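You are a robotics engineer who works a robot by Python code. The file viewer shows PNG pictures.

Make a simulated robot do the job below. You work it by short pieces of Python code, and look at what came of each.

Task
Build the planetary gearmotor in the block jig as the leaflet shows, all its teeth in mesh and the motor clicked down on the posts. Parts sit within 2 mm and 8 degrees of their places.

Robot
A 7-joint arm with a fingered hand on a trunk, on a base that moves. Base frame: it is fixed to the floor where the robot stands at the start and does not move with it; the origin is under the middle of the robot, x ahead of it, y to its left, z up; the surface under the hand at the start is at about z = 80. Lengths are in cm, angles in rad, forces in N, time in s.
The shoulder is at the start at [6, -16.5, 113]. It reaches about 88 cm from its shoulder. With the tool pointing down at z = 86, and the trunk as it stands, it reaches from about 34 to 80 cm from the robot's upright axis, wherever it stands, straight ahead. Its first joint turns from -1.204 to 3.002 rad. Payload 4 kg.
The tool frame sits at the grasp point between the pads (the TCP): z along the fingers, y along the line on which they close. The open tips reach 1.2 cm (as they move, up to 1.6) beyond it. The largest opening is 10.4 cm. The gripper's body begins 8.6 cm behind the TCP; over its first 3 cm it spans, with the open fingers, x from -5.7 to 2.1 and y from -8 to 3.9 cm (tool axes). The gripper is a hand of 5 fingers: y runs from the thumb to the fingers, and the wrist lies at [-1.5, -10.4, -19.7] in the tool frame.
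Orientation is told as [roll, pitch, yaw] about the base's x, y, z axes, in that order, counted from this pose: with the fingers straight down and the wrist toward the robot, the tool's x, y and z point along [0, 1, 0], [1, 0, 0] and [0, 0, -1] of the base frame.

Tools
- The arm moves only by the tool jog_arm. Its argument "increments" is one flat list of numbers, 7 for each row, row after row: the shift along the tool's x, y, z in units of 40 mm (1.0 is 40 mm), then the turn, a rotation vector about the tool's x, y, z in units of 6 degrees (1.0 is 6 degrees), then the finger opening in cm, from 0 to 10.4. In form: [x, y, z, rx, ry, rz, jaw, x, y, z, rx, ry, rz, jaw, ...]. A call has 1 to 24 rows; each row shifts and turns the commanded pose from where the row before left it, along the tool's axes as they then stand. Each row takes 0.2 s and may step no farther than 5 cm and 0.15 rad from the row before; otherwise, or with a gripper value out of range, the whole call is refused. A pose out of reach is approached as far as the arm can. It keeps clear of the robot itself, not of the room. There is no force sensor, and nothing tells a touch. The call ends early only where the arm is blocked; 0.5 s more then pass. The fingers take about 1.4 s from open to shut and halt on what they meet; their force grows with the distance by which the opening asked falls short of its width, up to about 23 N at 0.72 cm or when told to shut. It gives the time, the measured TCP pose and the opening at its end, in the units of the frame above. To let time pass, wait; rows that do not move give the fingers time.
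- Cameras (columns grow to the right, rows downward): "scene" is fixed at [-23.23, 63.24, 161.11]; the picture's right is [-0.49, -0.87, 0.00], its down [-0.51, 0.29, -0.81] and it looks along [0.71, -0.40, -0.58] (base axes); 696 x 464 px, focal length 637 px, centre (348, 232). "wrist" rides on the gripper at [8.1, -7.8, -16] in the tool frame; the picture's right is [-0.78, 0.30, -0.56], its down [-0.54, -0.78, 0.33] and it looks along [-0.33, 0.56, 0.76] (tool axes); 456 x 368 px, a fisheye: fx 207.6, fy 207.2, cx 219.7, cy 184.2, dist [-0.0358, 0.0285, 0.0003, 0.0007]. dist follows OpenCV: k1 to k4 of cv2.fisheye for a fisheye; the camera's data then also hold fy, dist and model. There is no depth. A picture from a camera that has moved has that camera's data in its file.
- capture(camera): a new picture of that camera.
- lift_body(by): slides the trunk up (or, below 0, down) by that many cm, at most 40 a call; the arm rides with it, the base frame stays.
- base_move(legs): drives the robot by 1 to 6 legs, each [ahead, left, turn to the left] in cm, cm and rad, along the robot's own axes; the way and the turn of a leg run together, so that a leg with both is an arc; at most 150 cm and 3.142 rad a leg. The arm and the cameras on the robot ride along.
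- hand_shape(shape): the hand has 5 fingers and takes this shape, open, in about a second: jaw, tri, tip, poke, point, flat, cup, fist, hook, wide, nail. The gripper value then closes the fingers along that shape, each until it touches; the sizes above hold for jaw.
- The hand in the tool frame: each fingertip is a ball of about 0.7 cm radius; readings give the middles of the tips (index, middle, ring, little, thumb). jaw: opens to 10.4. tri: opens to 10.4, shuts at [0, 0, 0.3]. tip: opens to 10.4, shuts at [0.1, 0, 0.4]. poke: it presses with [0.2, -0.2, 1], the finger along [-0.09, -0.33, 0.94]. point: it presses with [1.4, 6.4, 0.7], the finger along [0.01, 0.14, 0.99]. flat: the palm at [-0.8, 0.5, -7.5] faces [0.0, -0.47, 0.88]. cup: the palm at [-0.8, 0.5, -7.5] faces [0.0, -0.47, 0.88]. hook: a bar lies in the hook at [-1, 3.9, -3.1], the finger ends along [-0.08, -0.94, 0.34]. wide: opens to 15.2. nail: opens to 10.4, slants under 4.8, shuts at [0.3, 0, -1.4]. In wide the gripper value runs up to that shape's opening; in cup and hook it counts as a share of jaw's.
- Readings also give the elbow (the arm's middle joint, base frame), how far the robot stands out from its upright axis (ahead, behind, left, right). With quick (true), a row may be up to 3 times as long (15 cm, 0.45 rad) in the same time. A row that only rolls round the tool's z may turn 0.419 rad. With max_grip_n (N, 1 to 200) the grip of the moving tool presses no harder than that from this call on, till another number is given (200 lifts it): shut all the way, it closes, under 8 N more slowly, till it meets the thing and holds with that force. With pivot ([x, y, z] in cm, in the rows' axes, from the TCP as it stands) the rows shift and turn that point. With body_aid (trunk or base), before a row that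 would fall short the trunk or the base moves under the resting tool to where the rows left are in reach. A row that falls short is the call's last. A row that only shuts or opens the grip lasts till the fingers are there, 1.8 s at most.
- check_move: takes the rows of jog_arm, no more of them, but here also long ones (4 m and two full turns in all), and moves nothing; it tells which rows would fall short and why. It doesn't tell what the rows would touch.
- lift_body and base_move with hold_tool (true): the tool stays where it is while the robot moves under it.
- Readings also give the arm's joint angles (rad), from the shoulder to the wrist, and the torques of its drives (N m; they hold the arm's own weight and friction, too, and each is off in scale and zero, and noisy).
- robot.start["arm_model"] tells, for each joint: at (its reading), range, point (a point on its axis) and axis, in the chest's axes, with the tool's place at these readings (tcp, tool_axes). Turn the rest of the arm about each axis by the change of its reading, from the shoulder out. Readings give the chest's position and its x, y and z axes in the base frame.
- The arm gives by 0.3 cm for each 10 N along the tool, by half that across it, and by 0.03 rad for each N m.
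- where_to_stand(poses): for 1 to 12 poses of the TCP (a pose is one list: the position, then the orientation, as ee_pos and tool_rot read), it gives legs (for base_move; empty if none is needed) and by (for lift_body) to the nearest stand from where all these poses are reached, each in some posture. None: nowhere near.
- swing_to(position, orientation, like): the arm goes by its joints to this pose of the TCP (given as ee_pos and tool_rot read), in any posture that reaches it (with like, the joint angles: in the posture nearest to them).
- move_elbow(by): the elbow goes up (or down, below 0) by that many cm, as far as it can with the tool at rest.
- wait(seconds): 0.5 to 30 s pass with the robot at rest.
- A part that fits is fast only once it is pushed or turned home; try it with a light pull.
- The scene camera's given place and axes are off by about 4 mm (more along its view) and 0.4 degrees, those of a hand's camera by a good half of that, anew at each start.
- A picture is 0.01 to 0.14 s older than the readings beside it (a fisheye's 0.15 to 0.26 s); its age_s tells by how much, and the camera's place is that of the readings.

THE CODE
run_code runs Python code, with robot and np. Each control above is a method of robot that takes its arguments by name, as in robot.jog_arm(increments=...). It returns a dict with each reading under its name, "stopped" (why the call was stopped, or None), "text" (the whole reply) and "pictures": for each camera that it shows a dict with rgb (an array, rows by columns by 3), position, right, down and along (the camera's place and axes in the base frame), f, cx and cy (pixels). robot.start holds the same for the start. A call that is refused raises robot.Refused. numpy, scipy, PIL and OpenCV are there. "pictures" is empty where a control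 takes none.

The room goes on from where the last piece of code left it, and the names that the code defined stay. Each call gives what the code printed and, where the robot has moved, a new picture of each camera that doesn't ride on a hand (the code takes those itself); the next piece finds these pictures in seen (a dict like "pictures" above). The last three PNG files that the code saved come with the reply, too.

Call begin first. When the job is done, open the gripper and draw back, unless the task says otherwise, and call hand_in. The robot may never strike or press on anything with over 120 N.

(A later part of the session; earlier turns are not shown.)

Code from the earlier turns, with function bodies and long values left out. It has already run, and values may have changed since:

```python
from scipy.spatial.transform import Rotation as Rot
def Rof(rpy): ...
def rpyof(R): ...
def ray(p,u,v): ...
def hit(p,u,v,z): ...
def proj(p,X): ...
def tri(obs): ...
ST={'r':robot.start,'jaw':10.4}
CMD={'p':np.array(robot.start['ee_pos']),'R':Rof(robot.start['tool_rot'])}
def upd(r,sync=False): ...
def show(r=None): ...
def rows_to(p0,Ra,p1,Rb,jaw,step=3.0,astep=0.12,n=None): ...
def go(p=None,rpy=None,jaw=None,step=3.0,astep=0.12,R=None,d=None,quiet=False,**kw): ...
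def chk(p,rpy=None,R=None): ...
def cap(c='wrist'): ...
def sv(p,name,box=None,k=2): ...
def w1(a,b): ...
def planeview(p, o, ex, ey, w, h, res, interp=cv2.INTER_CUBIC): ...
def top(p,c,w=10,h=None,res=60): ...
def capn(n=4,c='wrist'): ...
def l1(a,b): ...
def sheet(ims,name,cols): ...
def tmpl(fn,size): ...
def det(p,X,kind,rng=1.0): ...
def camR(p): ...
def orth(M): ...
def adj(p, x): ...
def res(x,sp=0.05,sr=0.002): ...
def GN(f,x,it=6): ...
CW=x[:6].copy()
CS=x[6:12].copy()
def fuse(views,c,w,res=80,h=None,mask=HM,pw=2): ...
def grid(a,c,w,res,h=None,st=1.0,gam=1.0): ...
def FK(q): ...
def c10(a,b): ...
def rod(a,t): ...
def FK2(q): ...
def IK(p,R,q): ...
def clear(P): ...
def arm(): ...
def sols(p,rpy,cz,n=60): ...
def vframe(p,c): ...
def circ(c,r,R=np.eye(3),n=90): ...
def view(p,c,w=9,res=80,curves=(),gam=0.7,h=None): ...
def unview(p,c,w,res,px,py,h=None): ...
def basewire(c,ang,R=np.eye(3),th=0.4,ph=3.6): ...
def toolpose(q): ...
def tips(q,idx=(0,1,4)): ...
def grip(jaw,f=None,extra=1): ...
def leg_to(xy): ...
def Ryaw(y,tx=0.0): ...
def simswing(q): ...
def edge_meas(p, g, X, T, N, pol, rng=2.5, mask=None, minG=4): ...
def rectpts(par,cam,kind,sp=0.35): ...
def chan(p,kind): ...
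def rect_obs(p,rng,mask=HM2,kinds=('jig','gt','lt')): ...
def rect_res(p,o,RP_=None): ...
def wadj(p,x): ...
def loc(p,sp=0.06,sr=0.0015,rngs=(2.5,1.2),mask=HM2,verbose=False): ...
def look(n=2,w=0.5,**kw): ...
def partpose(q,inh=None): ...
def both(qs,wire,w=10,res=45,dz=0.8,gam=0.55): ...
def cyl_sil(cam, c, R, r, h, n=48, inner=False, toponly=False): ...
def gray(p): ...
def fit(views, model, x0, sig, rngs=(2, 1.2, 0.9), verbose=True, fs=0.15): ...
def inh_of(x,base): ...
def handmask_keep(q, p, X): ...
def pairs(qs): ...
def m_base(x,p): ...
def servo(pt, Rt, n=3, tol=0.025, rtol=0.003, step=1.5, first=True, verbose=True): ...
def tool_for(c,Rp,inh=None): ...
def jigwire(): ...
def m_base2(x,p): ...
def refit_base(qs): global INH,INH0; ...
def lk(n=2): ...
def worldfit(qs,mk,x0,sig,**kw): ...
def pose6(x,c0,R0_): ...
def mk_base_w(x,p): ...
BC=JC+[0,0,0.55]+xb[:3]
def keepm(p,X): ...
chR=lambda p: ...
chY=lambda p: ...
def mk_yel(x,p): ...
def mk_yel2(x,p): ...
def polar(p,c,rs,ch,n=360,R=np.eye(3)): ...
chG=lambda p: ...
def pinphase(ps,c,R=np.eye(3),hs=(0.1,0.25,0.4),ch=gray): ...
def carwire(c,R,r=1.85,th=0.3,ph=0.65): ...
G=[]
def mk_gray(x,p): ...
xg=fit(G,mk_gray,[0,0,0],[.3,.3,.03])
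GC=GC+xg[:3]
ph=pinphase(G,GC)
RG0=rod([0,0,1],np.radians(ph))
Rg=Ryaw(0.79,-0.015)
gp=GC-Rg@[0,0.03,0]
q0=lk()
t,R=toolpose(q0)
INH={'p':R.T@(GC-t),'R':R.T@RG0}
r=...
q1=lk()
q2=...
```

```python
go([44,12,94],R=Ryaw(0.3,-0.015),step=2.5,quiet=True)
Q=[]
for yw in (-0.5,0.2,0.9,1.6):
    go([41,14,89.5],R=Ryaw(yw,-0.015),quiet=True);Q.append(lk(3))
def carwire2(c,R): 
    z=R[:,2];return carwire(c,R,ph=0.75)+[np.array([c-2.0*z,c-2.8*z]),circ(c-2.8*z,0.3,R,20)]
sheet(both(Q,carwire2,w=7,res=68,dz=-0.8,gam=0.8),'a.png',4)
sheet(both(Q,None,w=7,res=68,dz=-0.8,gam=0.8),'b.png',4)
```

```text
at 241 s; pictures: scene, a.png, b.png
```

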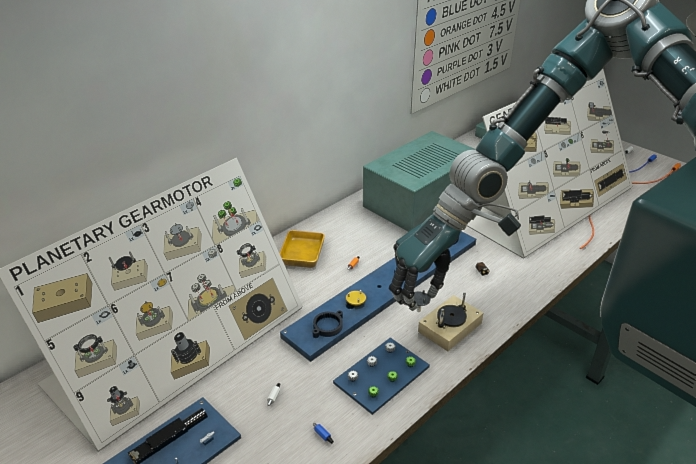

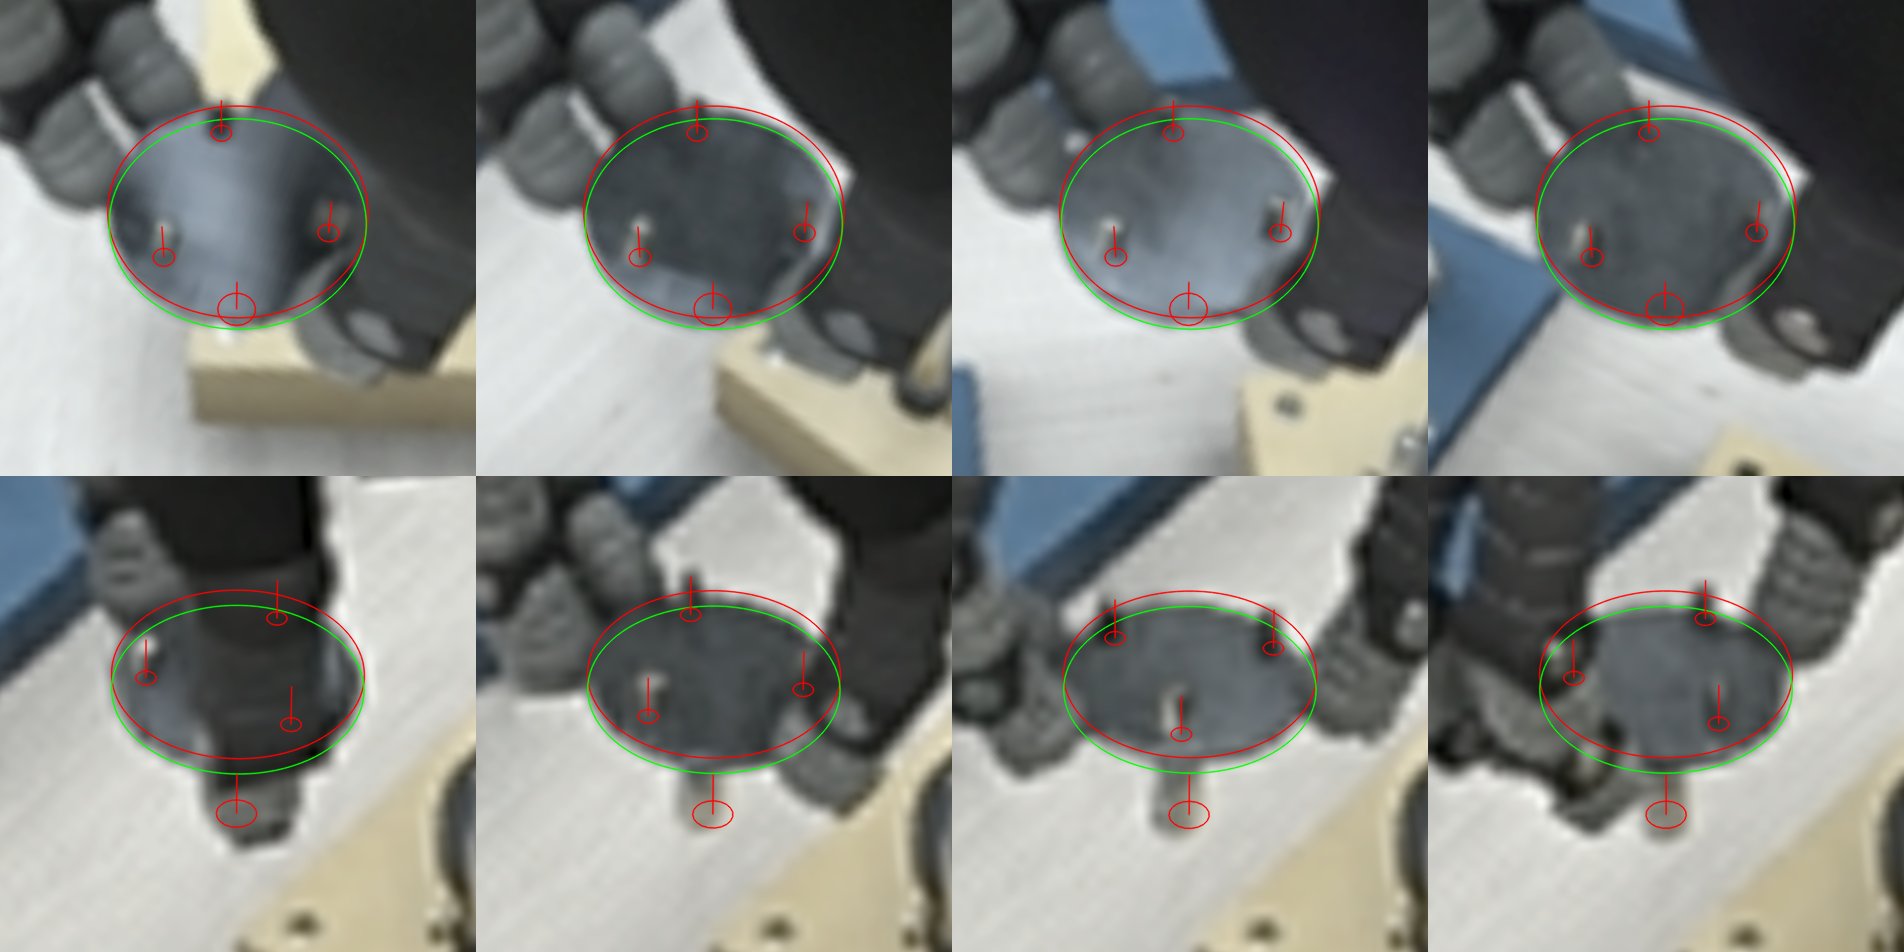

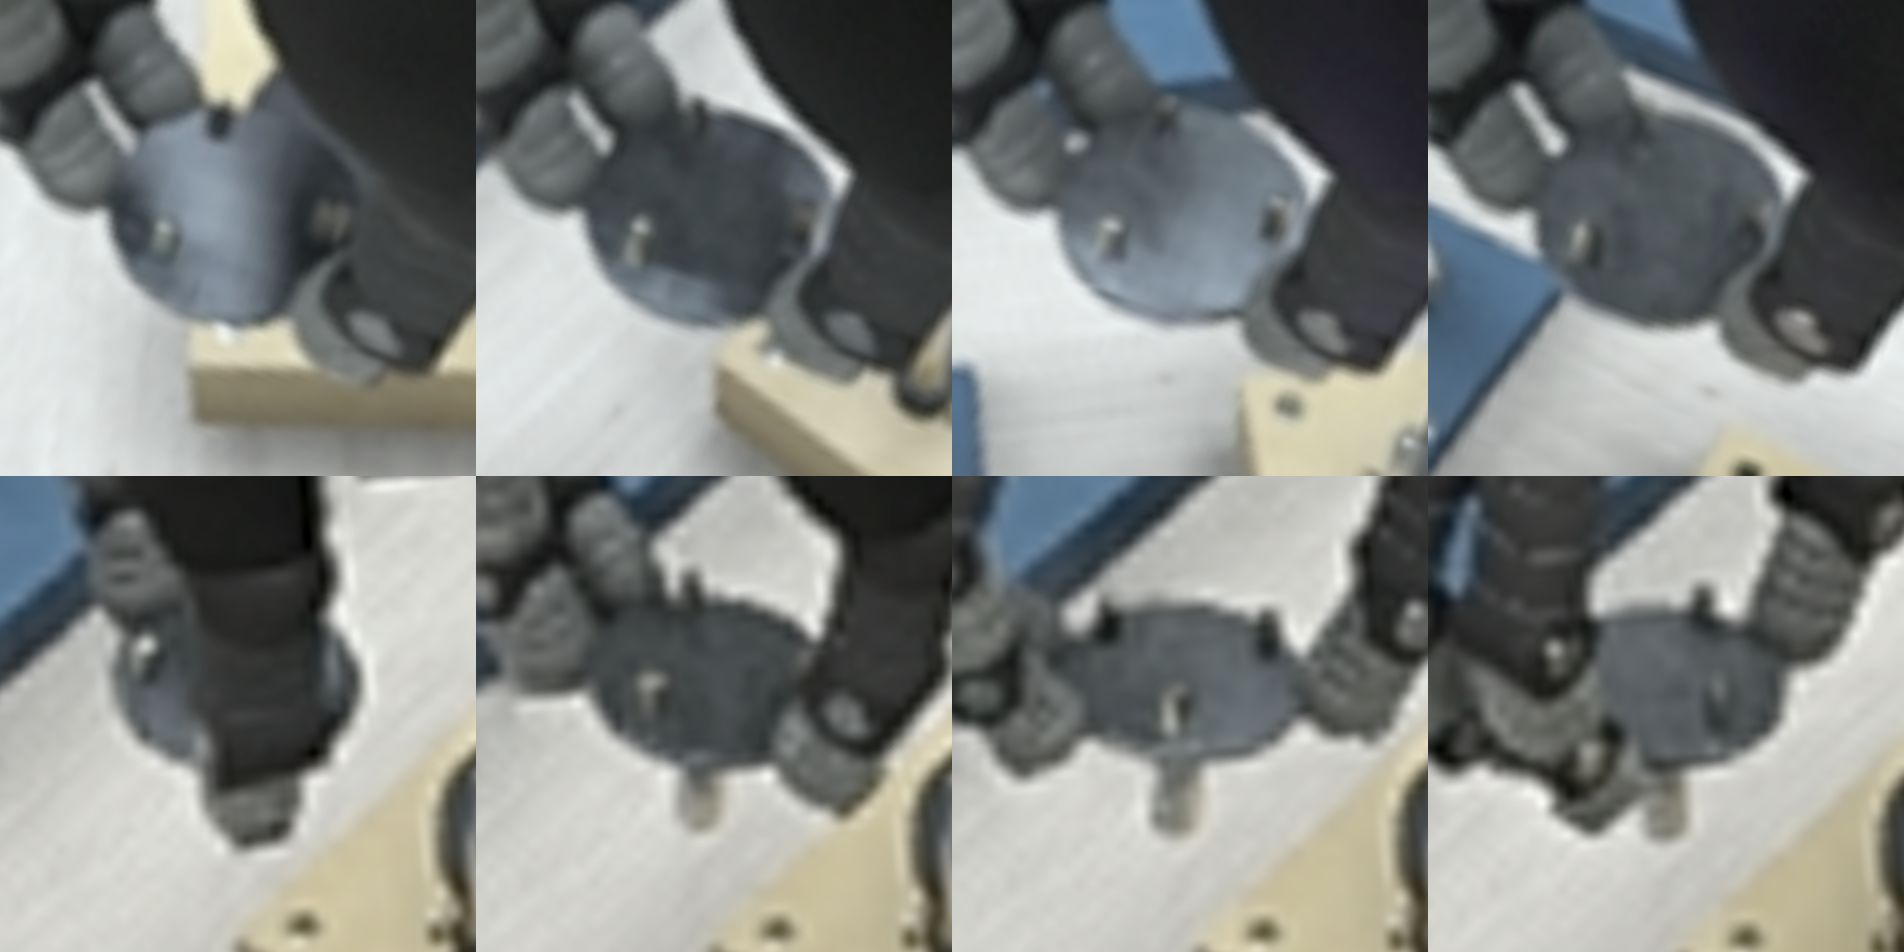

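```python
def rod_sil(cam,c,z,r,s0,s1,n=8):
    # silhouette lines of a rod along -z from c
    a=c-cam;ex=np.cross(a,z);ex/=np.linalg.norm(ex);X=[];N=[]
    for sg in (1,-1):
        for s_ in np.linspace(s0,s1,n): X.append(c-s_*z+sg*r*ex);N.append(sg*ex)
    return np.array(X),np.tile(z,(2*n,1)),np.array(N)
def hidden_by_disc(cam,X,c,R,r):
    z=R[:,2];d=X-cam;s_=((c-cam)@z)/(d@z);P=cam+d*s_[:,None];return (np.linalg.norm(P-c,axis=1)<r)&(s_<1)
def car_model(p,c,R,pol=1,shaftpol=1,r=1.85,th=0.3):
    o=[];kp=lambda X:handmask_keep(p['W'],p,X)
    X,T,N=cyl_sil(p['position'],c,R,r,th,48);o.append((X,T,N,pol,gray,10,kp(X)))
    if p.get('model')!='fisheye':
        X,T,N=rod_sil(p['position'],c,R[:,2],0.3,1.5,2.65,10);o.append((X,T,N,shaftpol,gray,6,kp(X)&~hidden_by_disc(p['position'],X,c-th*R[:,2],R,r+0.25)))
        X,T,N=cyl_sil(p['position'],c-2.8*R[:,2],R,0.27,0,12,toponly=True);v=p['position']-c;v/=np.linalg.norm(v)
        o.append((X,T,N,shaftpol,gray,6,kp(X)&(N@v>0.4)))
    return o
INH0=dict(INH)
for i,q in enumerate(Q): q['i']=i
def mk(x,p):
    i=p['W']['i'];xx=np.r_[x[4+2*i:6+2*i],x[:4]];c,R=partpose(p['W'],inh_of(xx,INH0));return car_model(p,c,R)
x=fit(pairs(Q),mk,[0.05,-0.05,0,0]+[0]*8,[.2,.1,.1,.01]+[.15]*8,rngs=(2,1.5,1,0.8))
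ims=[[],[]]
for i,q in enumerate(Q):
    INH=inh_of(np.r_[x[4+2*i:6+2*i],x[:4]],INH0);a,b=both([q],carwire2,w=7,res=68,dz=-0.8,gam=0.8);ims[0].append(a);ims[1].append(b)
sheet(ims[0]+ims[1],'a.png',4);print(INH)
```

```text
fit n 189 med 0.134 x [0.075, -0.044, 0.08, -0.0, -0.033, 0.019, -0.04, 0.006, -0.005, 0.093, -0.001, 0.041] sd [0.014, 0.005, 0.004, 0.01, 0.01, 0.02, 0.01, 0.016, 0.011, 0.013, 0.011, 0.012]
{'p': array([-0.05389144,  0.05509019,  0.09669517]), 'R': array([[-0.56264635,  0.82208595, -0.08719963],
       [ 0.82638543,  0.56219515, -0.03199571],
       [ 0.02271998, -0.09006277, -0.9956769 ]])}
at 241 s; pictures: a.png
```

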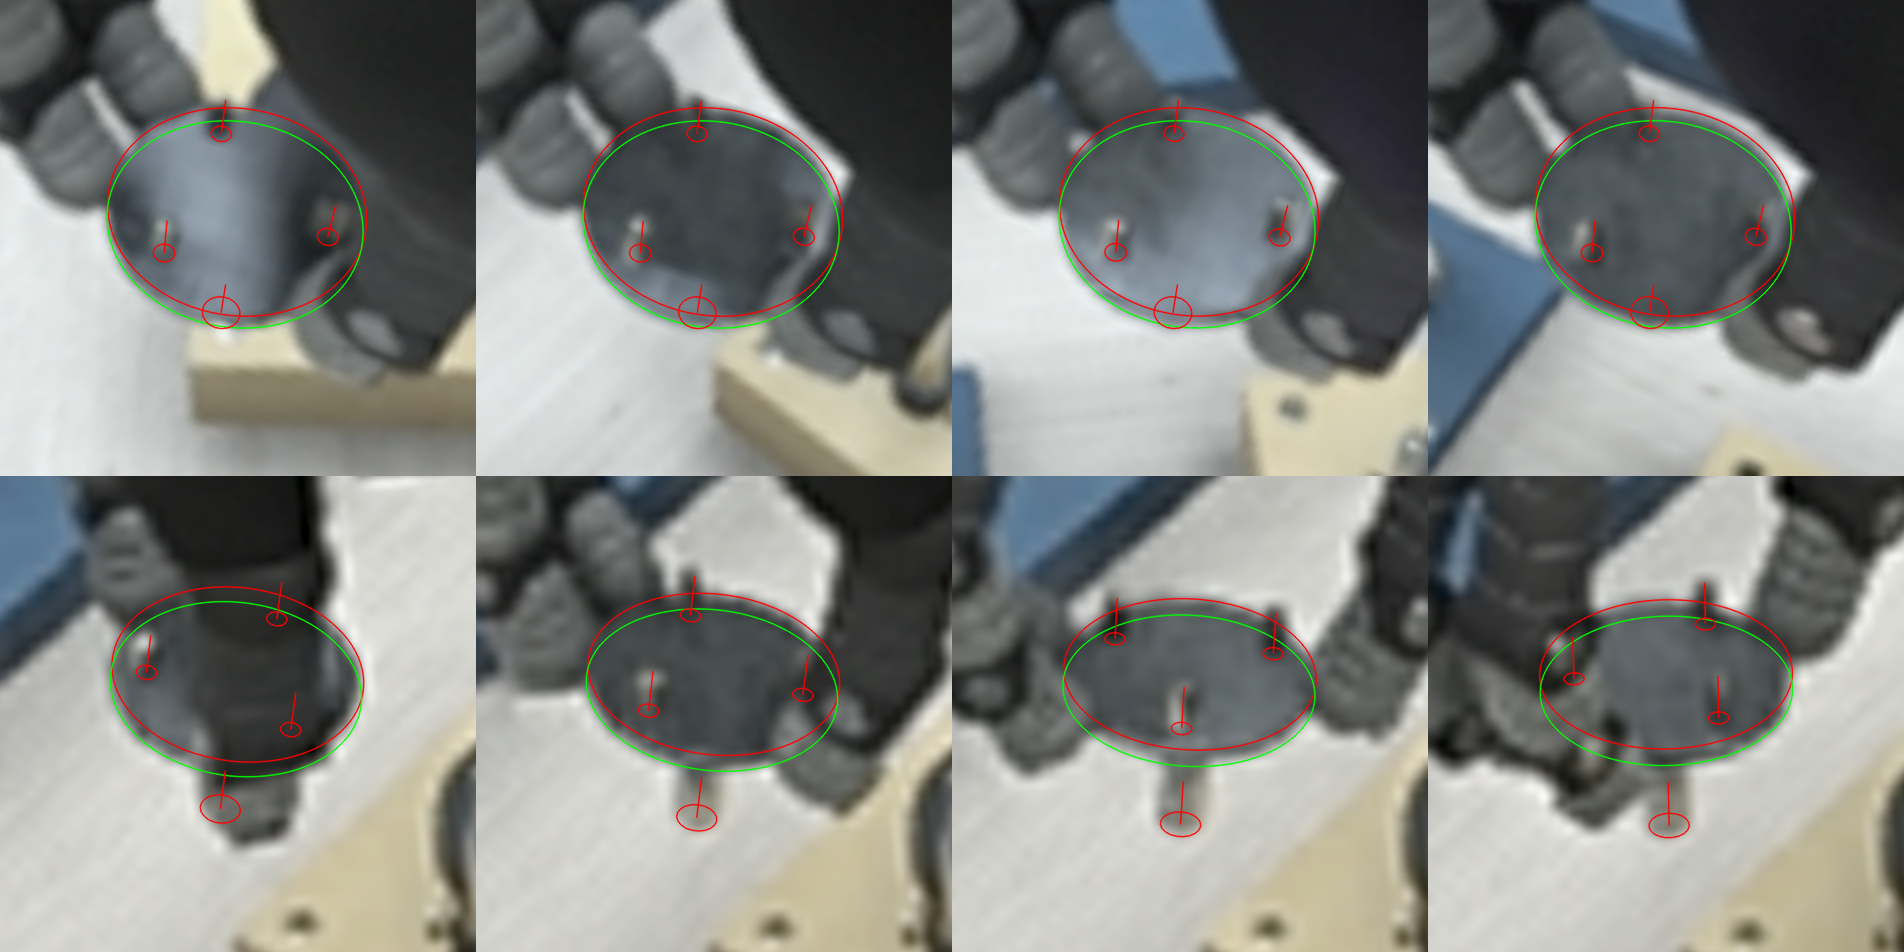

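```python
RCJ=rod([0,0,1],np.radians(-14.7))
pt,Rt=tool_for(BC+[0,0,3.15],RCJ);print(pt,rpyof(Rt))
go([41,13,91.5],R=Rt,quiet=True);go([pt[0],pt[1],91.5],quiet=True);arm()
BIAS={'p':np.zeros(3),'R':np.eye(3)}
def refit(qs,model,sig=[.15,.15,.05,.01,.01,.01],ref=None,ax=0,**kw):
    global INH
    I0=dict(INH)
    x=fit(pairs(qs),lambda x,p:model(p,*partpose(p['W'],inh_of(x,I0))),np.zeros(6),sig,**kw);INH=inh_of(x,I0)
    c,R=partpose(qs[-1]);ref=BC if ref is None else ref
    print('part',(c-ref).round(3),'tip',(c-ax*R[:,2]-ref).round(3),'tilt',R[:2,2].round(3),'ang',np.degrees(np.arctan2(R[1,0],R[0,0])).round(1));return c,R
q=servo(pt+[0,0,0.5],Rt,n=1,tol=0.05,rtol=0.01,step=1);q=lk(3)
c,R=refit([q],lambda p,c,R:car_model(p,c,R,pol=None,shaftpol=-1),ax=2.8)
sheet(both([q],lambda c,R:carwire2(c,R)+[(circ(BC,0.35),(0,255,255))],w=8,res=90,dz=-1.2,gam=0.7)+both([q],None,w=8,res=90,dz=-1.2,gam=0.7),'a.png',2)
```

```text
[40.07496138  7.45547625 86.59392713] [-0.08735536  0.03200117  0.34082263]
q [1.496, 0.635, -1.916, 2.321, 0.637, -1.466, 1.679] elbow [39.64, -24.87, 119.8] wrist [ 30.4   4.7 111.8] clear leaflet/wall [28.3 50.7]
  err [0.016 0.005 0.075] [0.0032 0.0003 0.0034]
  err [-0.041  0.056 -0.054] [0.0031 0.0014 0.0034]
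fit n 41 med 0.25 x [0.05, -0.121, -0.004, -0.007, -0.016, 0.001] sd [0.019, 0.026, 0.037, 0.009, 0.008, 0.01]
part [-0.097 -0.051  3.696] tip [-0.06  -0.094  0.897] tilt [-0.013  0.015] ang -14.9
at 249 s; pictures: scene, a.png
```

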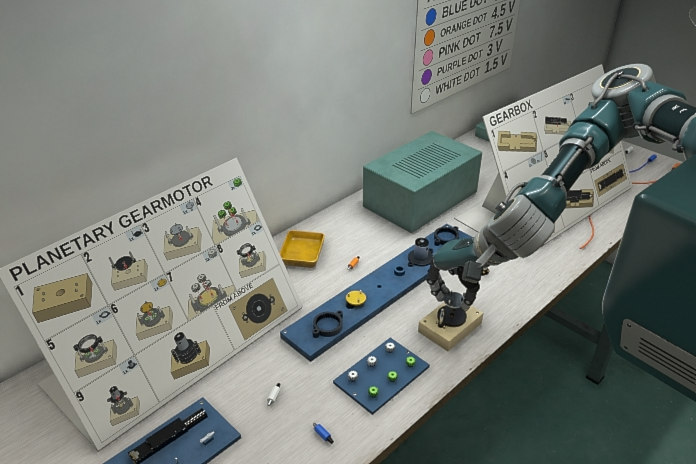

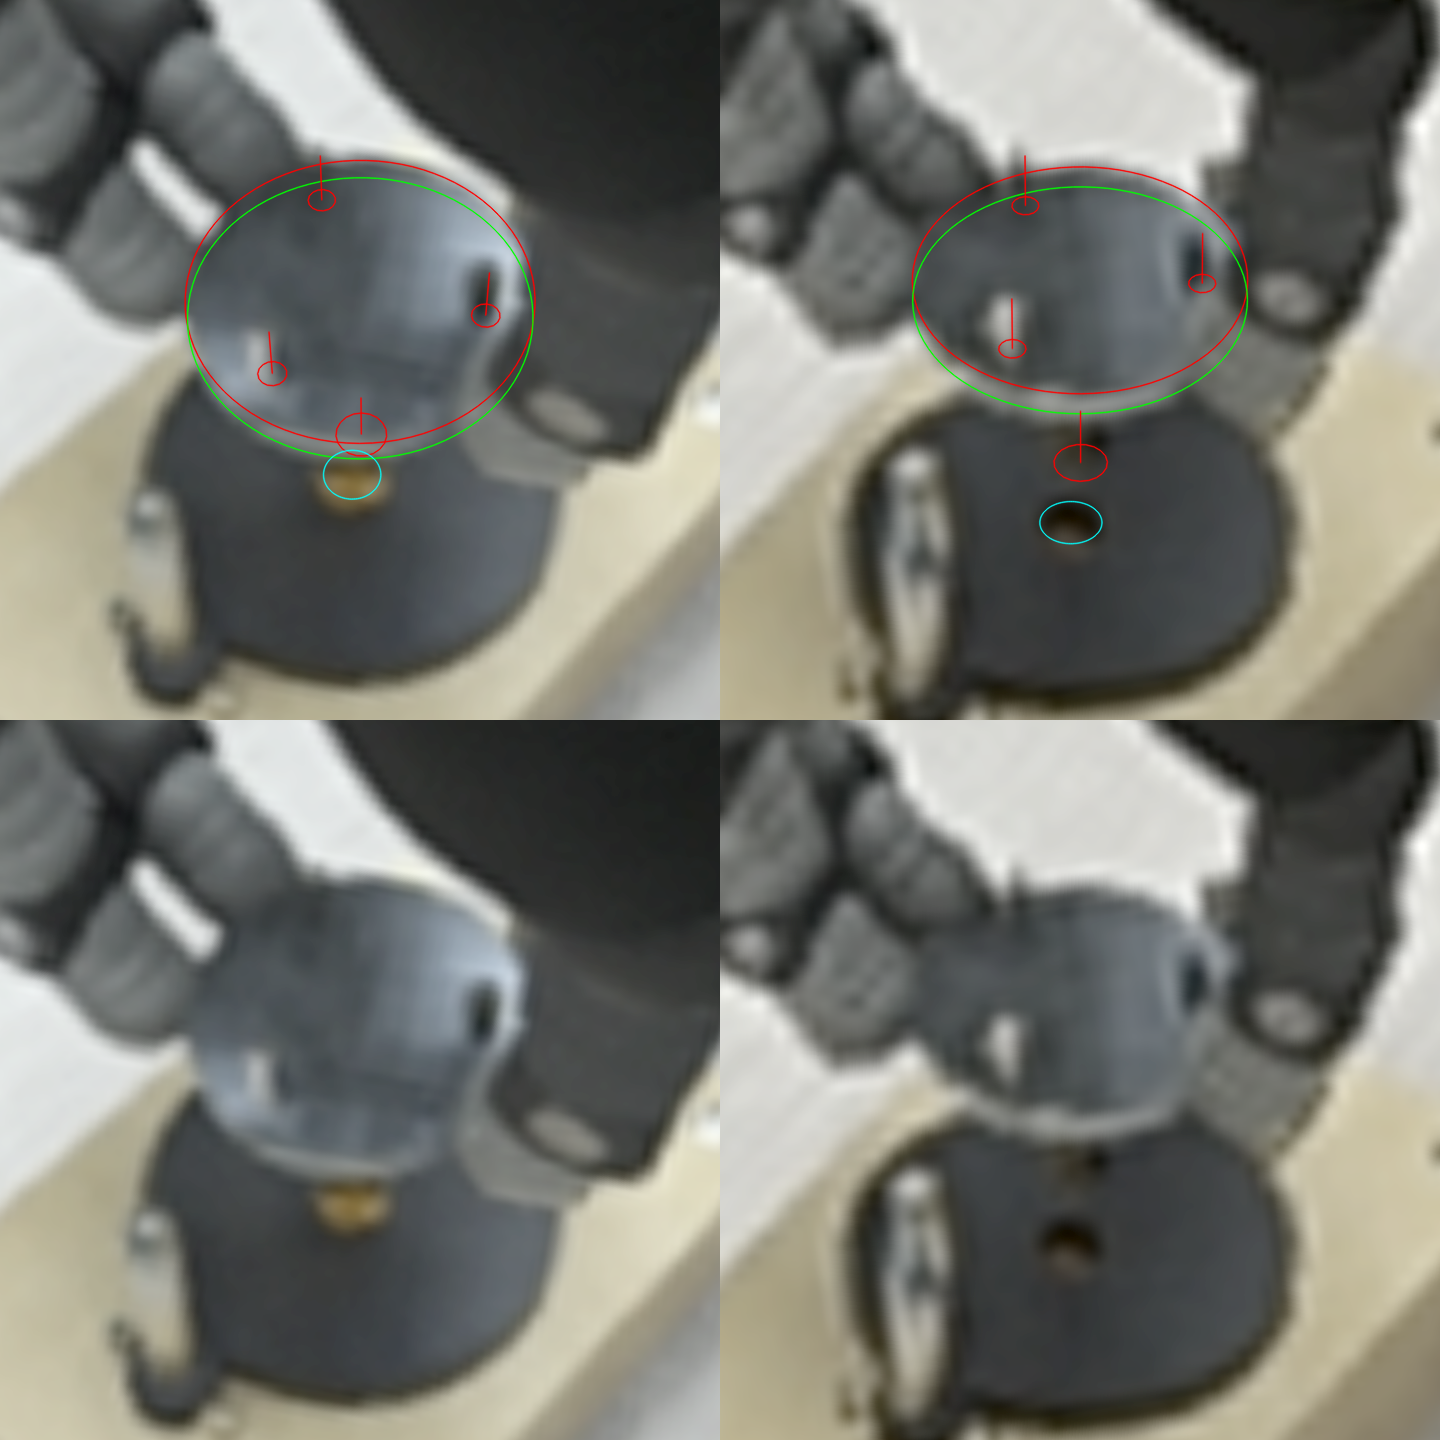

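```python
t,R=toolpose(q);INH['p']=INH['p']+R.T@np.array([0.05,0.06,0]);INH['R']=Rot.from_rotvec([0.004,0.008,0]).as_matrix()@INH['R']
def sxy(c_t,Rp,n=3,tol=0.03,ztol=0.08,ax=0,step=0.4,rot=False,verbose=True,first=True,gain=0.9):
    # servo the part's point (ax below its top centre) to c_t; no turning unless rot
    for i in range(n+1):
        q=look(2,0.5);c,R=partpose(q);e=np.array(c_t)-(c-ax*R[:,2])
        er=Rot.from_matrix(Rp@R.T).as_rotvec()
        if verbose: print('  err',e.round(3),er.round(3))
        if (np.abs(e[:2]).max()<tol and abs(e[2])<ztol) or i==n: break
        if rot and i==0: go(d=e,R=Rot.from_rotvec(er).as_matrix()@CMD['R'],step=step,quiet=True)
        else: go(d=e*[gain,gain,1],step=step,quiet=True)
    q['ft']=ST['r']['fingertips'];return q
q=sxy(BC+[0,0,0.15],RCJ,n=5,ax=2.8);q['S']=adj(capn(3,'scene'),CS);L=[q]
print(ST['r']['joint torques'])
for dz in (0.25,0.25):
    go(d=[0,0,-dz],step=0.13,quiet=True);q=lk();L.append(q);c,R=partpose(q);print((c-2.8*R[:,2]-BC).round(3),ST['r']['joint torques'],ST['r']['width'])
sheet(both(L,lambda c,R:carwire2(c,R)[:-2]+[(circ(BC,0.35),(0,255,255))],w=7,res=85,dz=-1.0,gam=0.7),'a.png',3)
```

```text
err [ 0.029  0.015 -0.75 ] [0.009 0.007 0.004]
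  err [-0.081  0.063  0.037] [0.009 0.008 0.004]
  err [-0.003  0.058 -0.046] [0.009 0.007 0.004]
  err [ 0.012 -0.066 -0.016] [0.009 0.007 0.004]
  err [0.034 0.053 0.002] [0.01  0.007 0.004]
  err [ 0.043  0.039 -0.004] [0.01  0.007 0.004]
[11.14, 1.07, 4.23, 2.5, -0.74, -0.26, 0.15]
[ 0.012  0.012 -0.012] [10.27, 1.93, 3.82, 1.66, -0.48, -0.33, 0.08] 3.0
[ 0.049 -0.018 -0.364] [11.75, 1.04, 4.57, 2.62, -0.75, -0.24, 0.15] 0.72
at 257 s; pictures: scene, a.png
```

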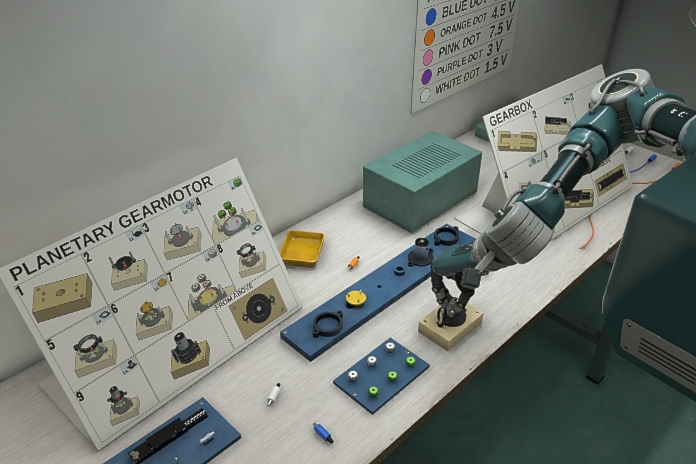

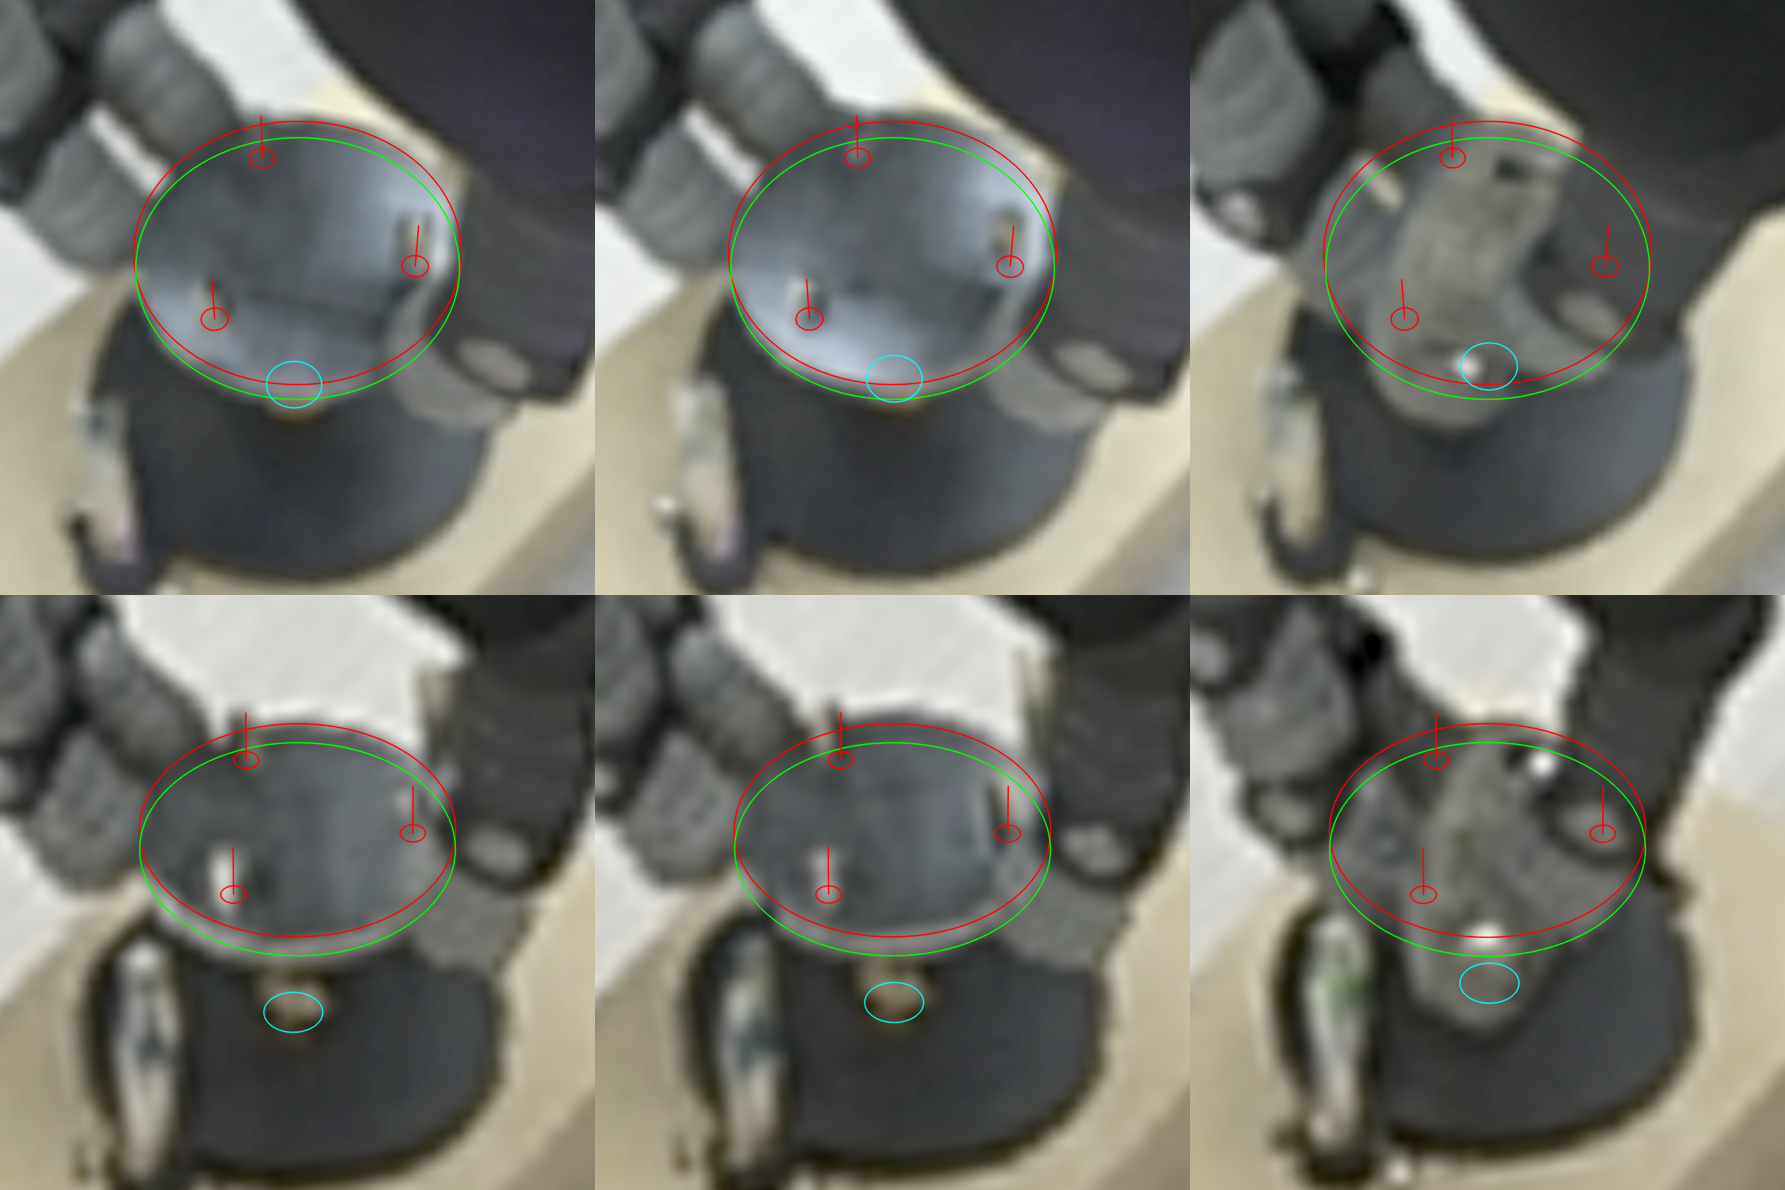

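```python
q=lk(4);print(ST['r']['text'])
t,R=toolpose(q)
sheet([view(p,t+[0,0,-0.7],10,90,gam=0.7) for p in (q,q['S'])],'a.png',2)
```

```text
time_s: 257.7
ee_pos: [40.13, 7.44, 85.89]
tool_rot: [-0.09, 0.033, 0.338]
width: 0.04
shape: tri
fingertips: [[0.9, 0.43, 0.45], [-0.78, 0.67, 0.36], [-2.49, -0.6, -5.72], [-3.62, -0.83, -6.42], [0.0, -0.88, 0.25]]
joint angles: [1.37, 0.62, -1.974, 2.232, 0.482, -1.414, 1.696]
joint torques: [11.2, 1.44, 4.93, 2.28, -0.88, -0.21, 0.2]
elbow: [39.41, -24.61, 115.93]
trunk travel left (down, up): [-72.2, 18.8]
robot x, y, heading: [-1.4, 2.67, 0.212]
stands out: [46.4, 24.0, 24.0, 42.3]
chest position: [-0.89, 2.35, 122.56]
chest axes: [[0.979, 0.2039, -0.0024], [-0.2039, 0.979, 0.002], [0.0027, -0.0015, 1.0]]
at 258 s; pictures: scene, a.png
```

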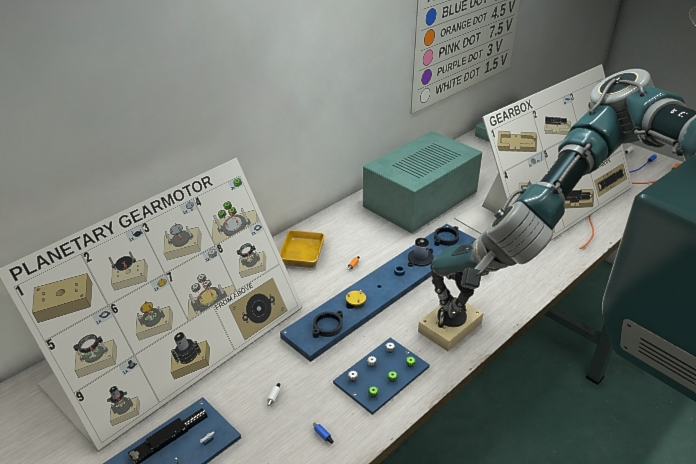

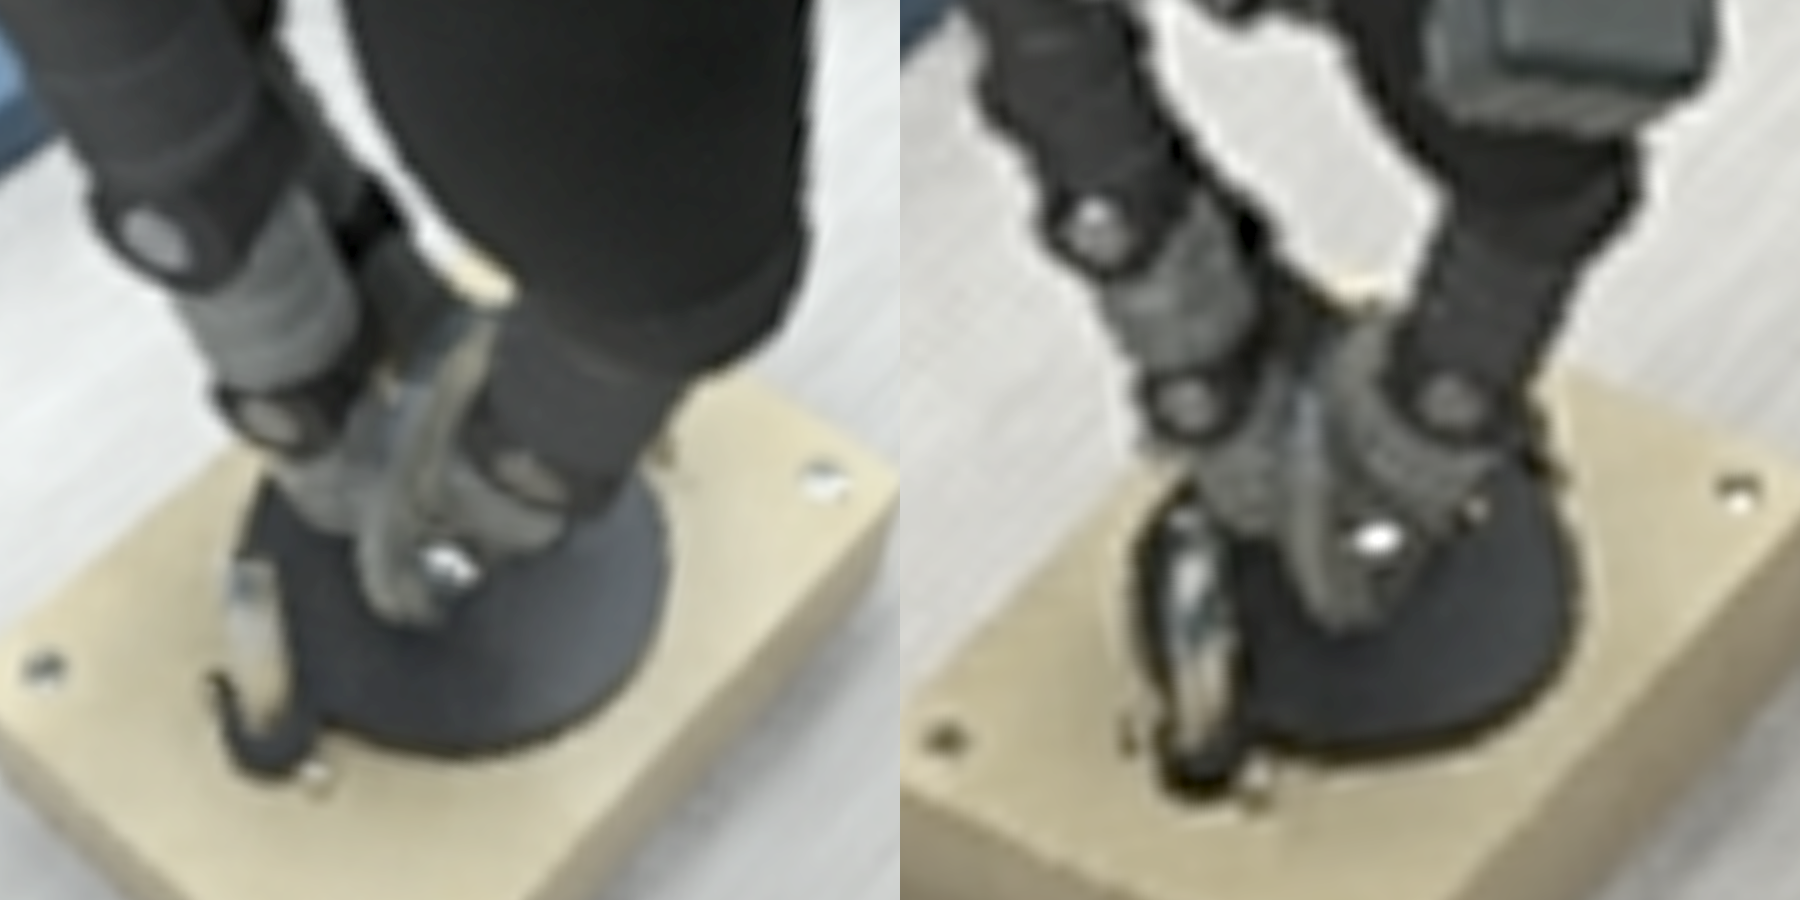

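```python
go(d=[0,0,2],step=0.5,quiet=True);go(d=[0,0,4],step=1.0)
go([45,-1,90],R=Ryaw(0.5),step=1.5);q=lk(3);print(ST['r']['fingertips'])
go([45,-1,90],R=Ryaw(1.1),step=1.5);q2=lk(3)
sheet([view(p,toolpose(w_)[0]+[0,0,-0.7],9,80,gam=0.7) for w_ in (q,q2) for p in (w_,w_['S'])],'a.png',2)
```

```text
t 260.1 pos [40.09, 7.48, 92.06] rot [-0.09, 0.03, 0.337] w 0.0 stop None | cmd [40.08  7.57 91.9 ] [-0.084  0.031  0.344]
t 262.0 pos [45.03, -1.08, 90.19] rot [-0.002, 0.002, 0.498] w 0.0 stop None | cmd [45. -1. 90.] [0.  0.  0.5]
[[0.9, 0.43, 0.45], [-0.81, 0.57, 0.35], [-2.52, -0.68, -6.22], [-3.59, -0.65, -6.85], [0.04, -0.88, 0.33]]
t 264.1 pos [44.98, -1.11, 90.1] rot [0.0, 0.0, 1.1] w 0.0 stop None | cmd [45. -1. 90.] [0.  0.  1.1]
at 265 s; pictures: scene, a.png
```

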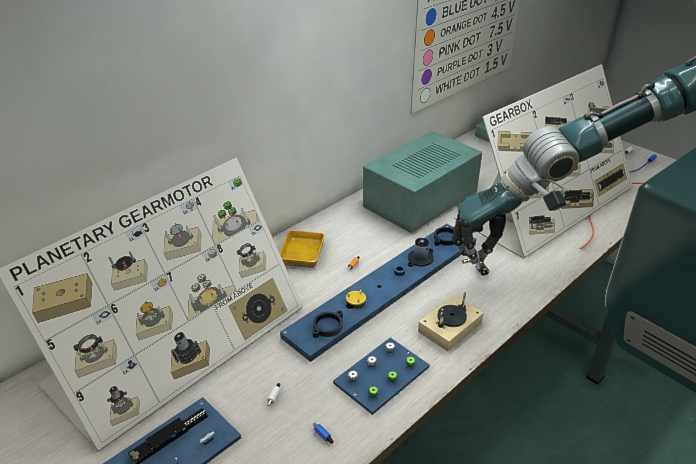

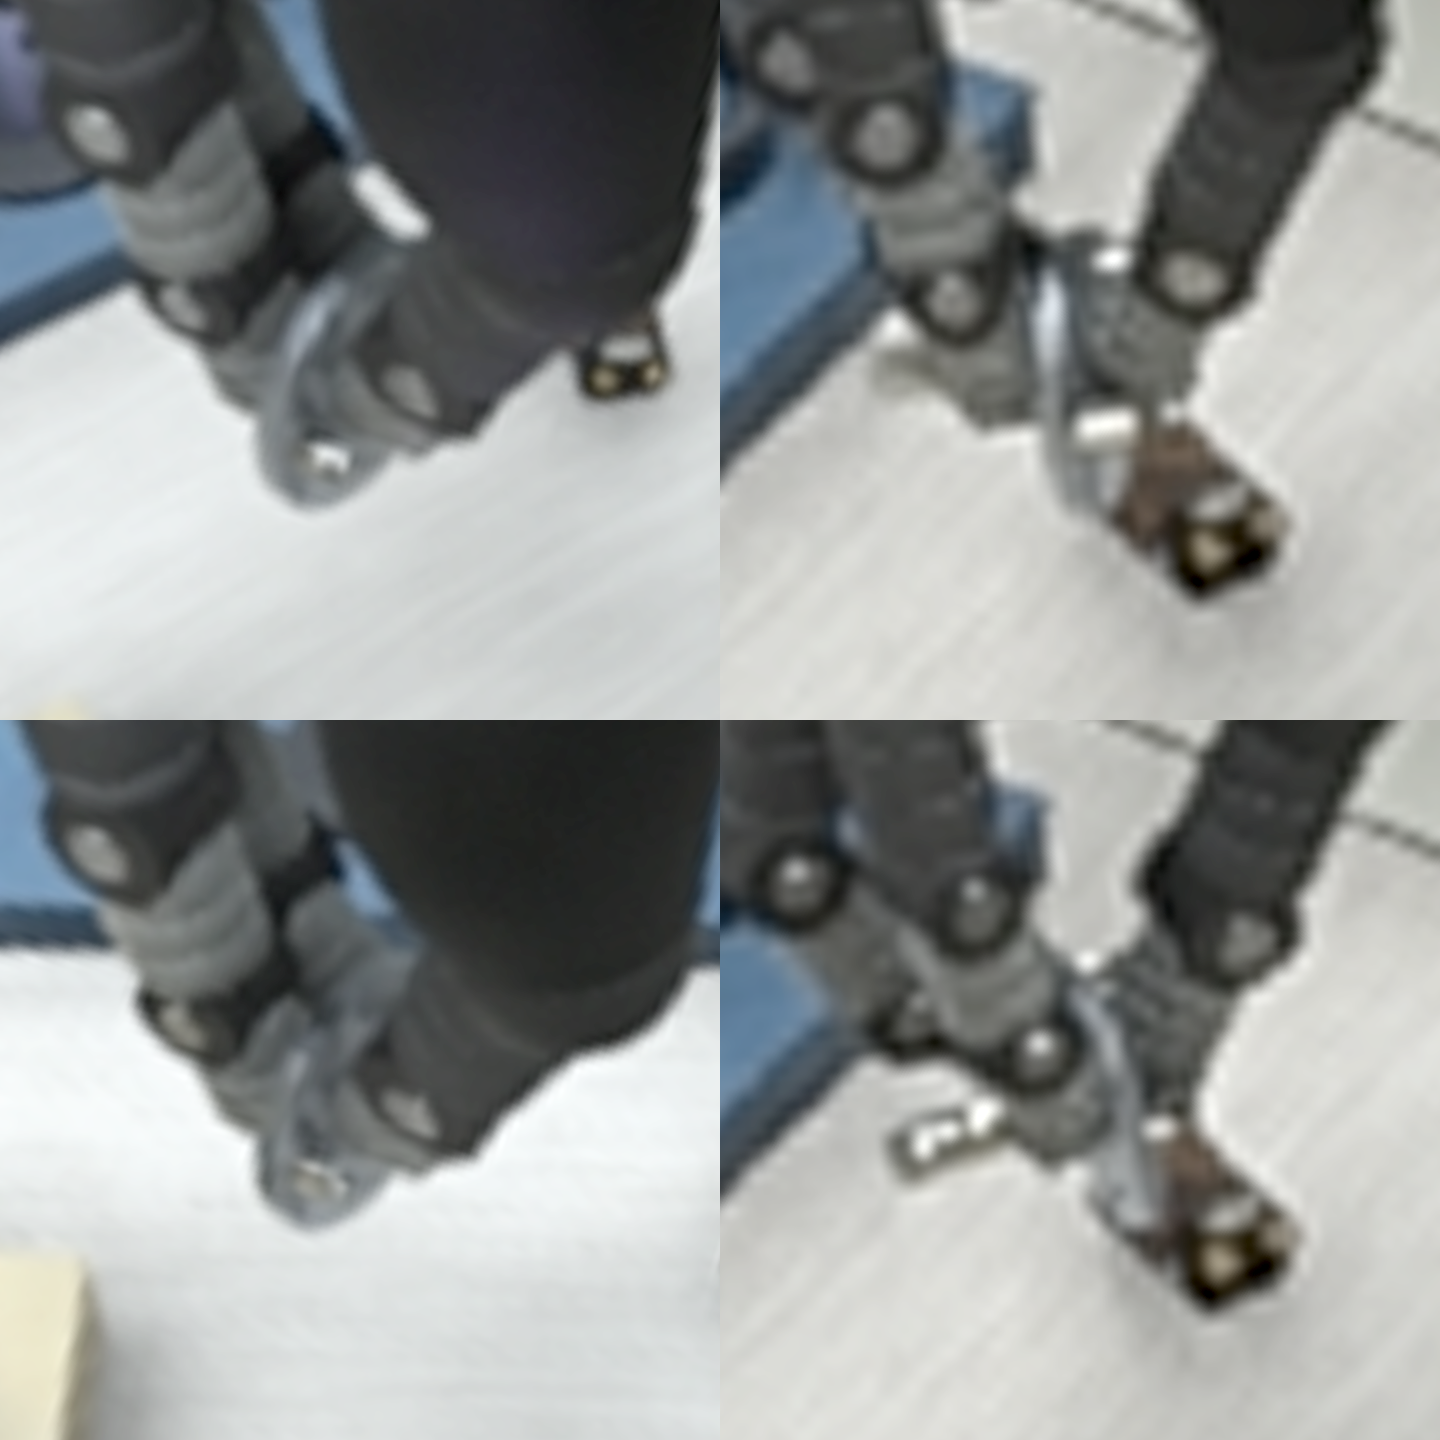

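```python
Q=[q,q2]
INH={'p':np.array([0,-0.3,0.85]),'R':np.array([[1,0,0],[0,0,1],[0,-1,0.]]).T@rod([0,0,1],np.radians(-30))}
print(np.linalg.det(INH['R']),INH['R'][:,2])
sheet(both(Q,carwire2,w=8,res=80,dz=0,gam=0.7),'a.png',2)
```

```text
1.0 [ 0. -1.  0.]
at 265 s; pictures: a.png
```

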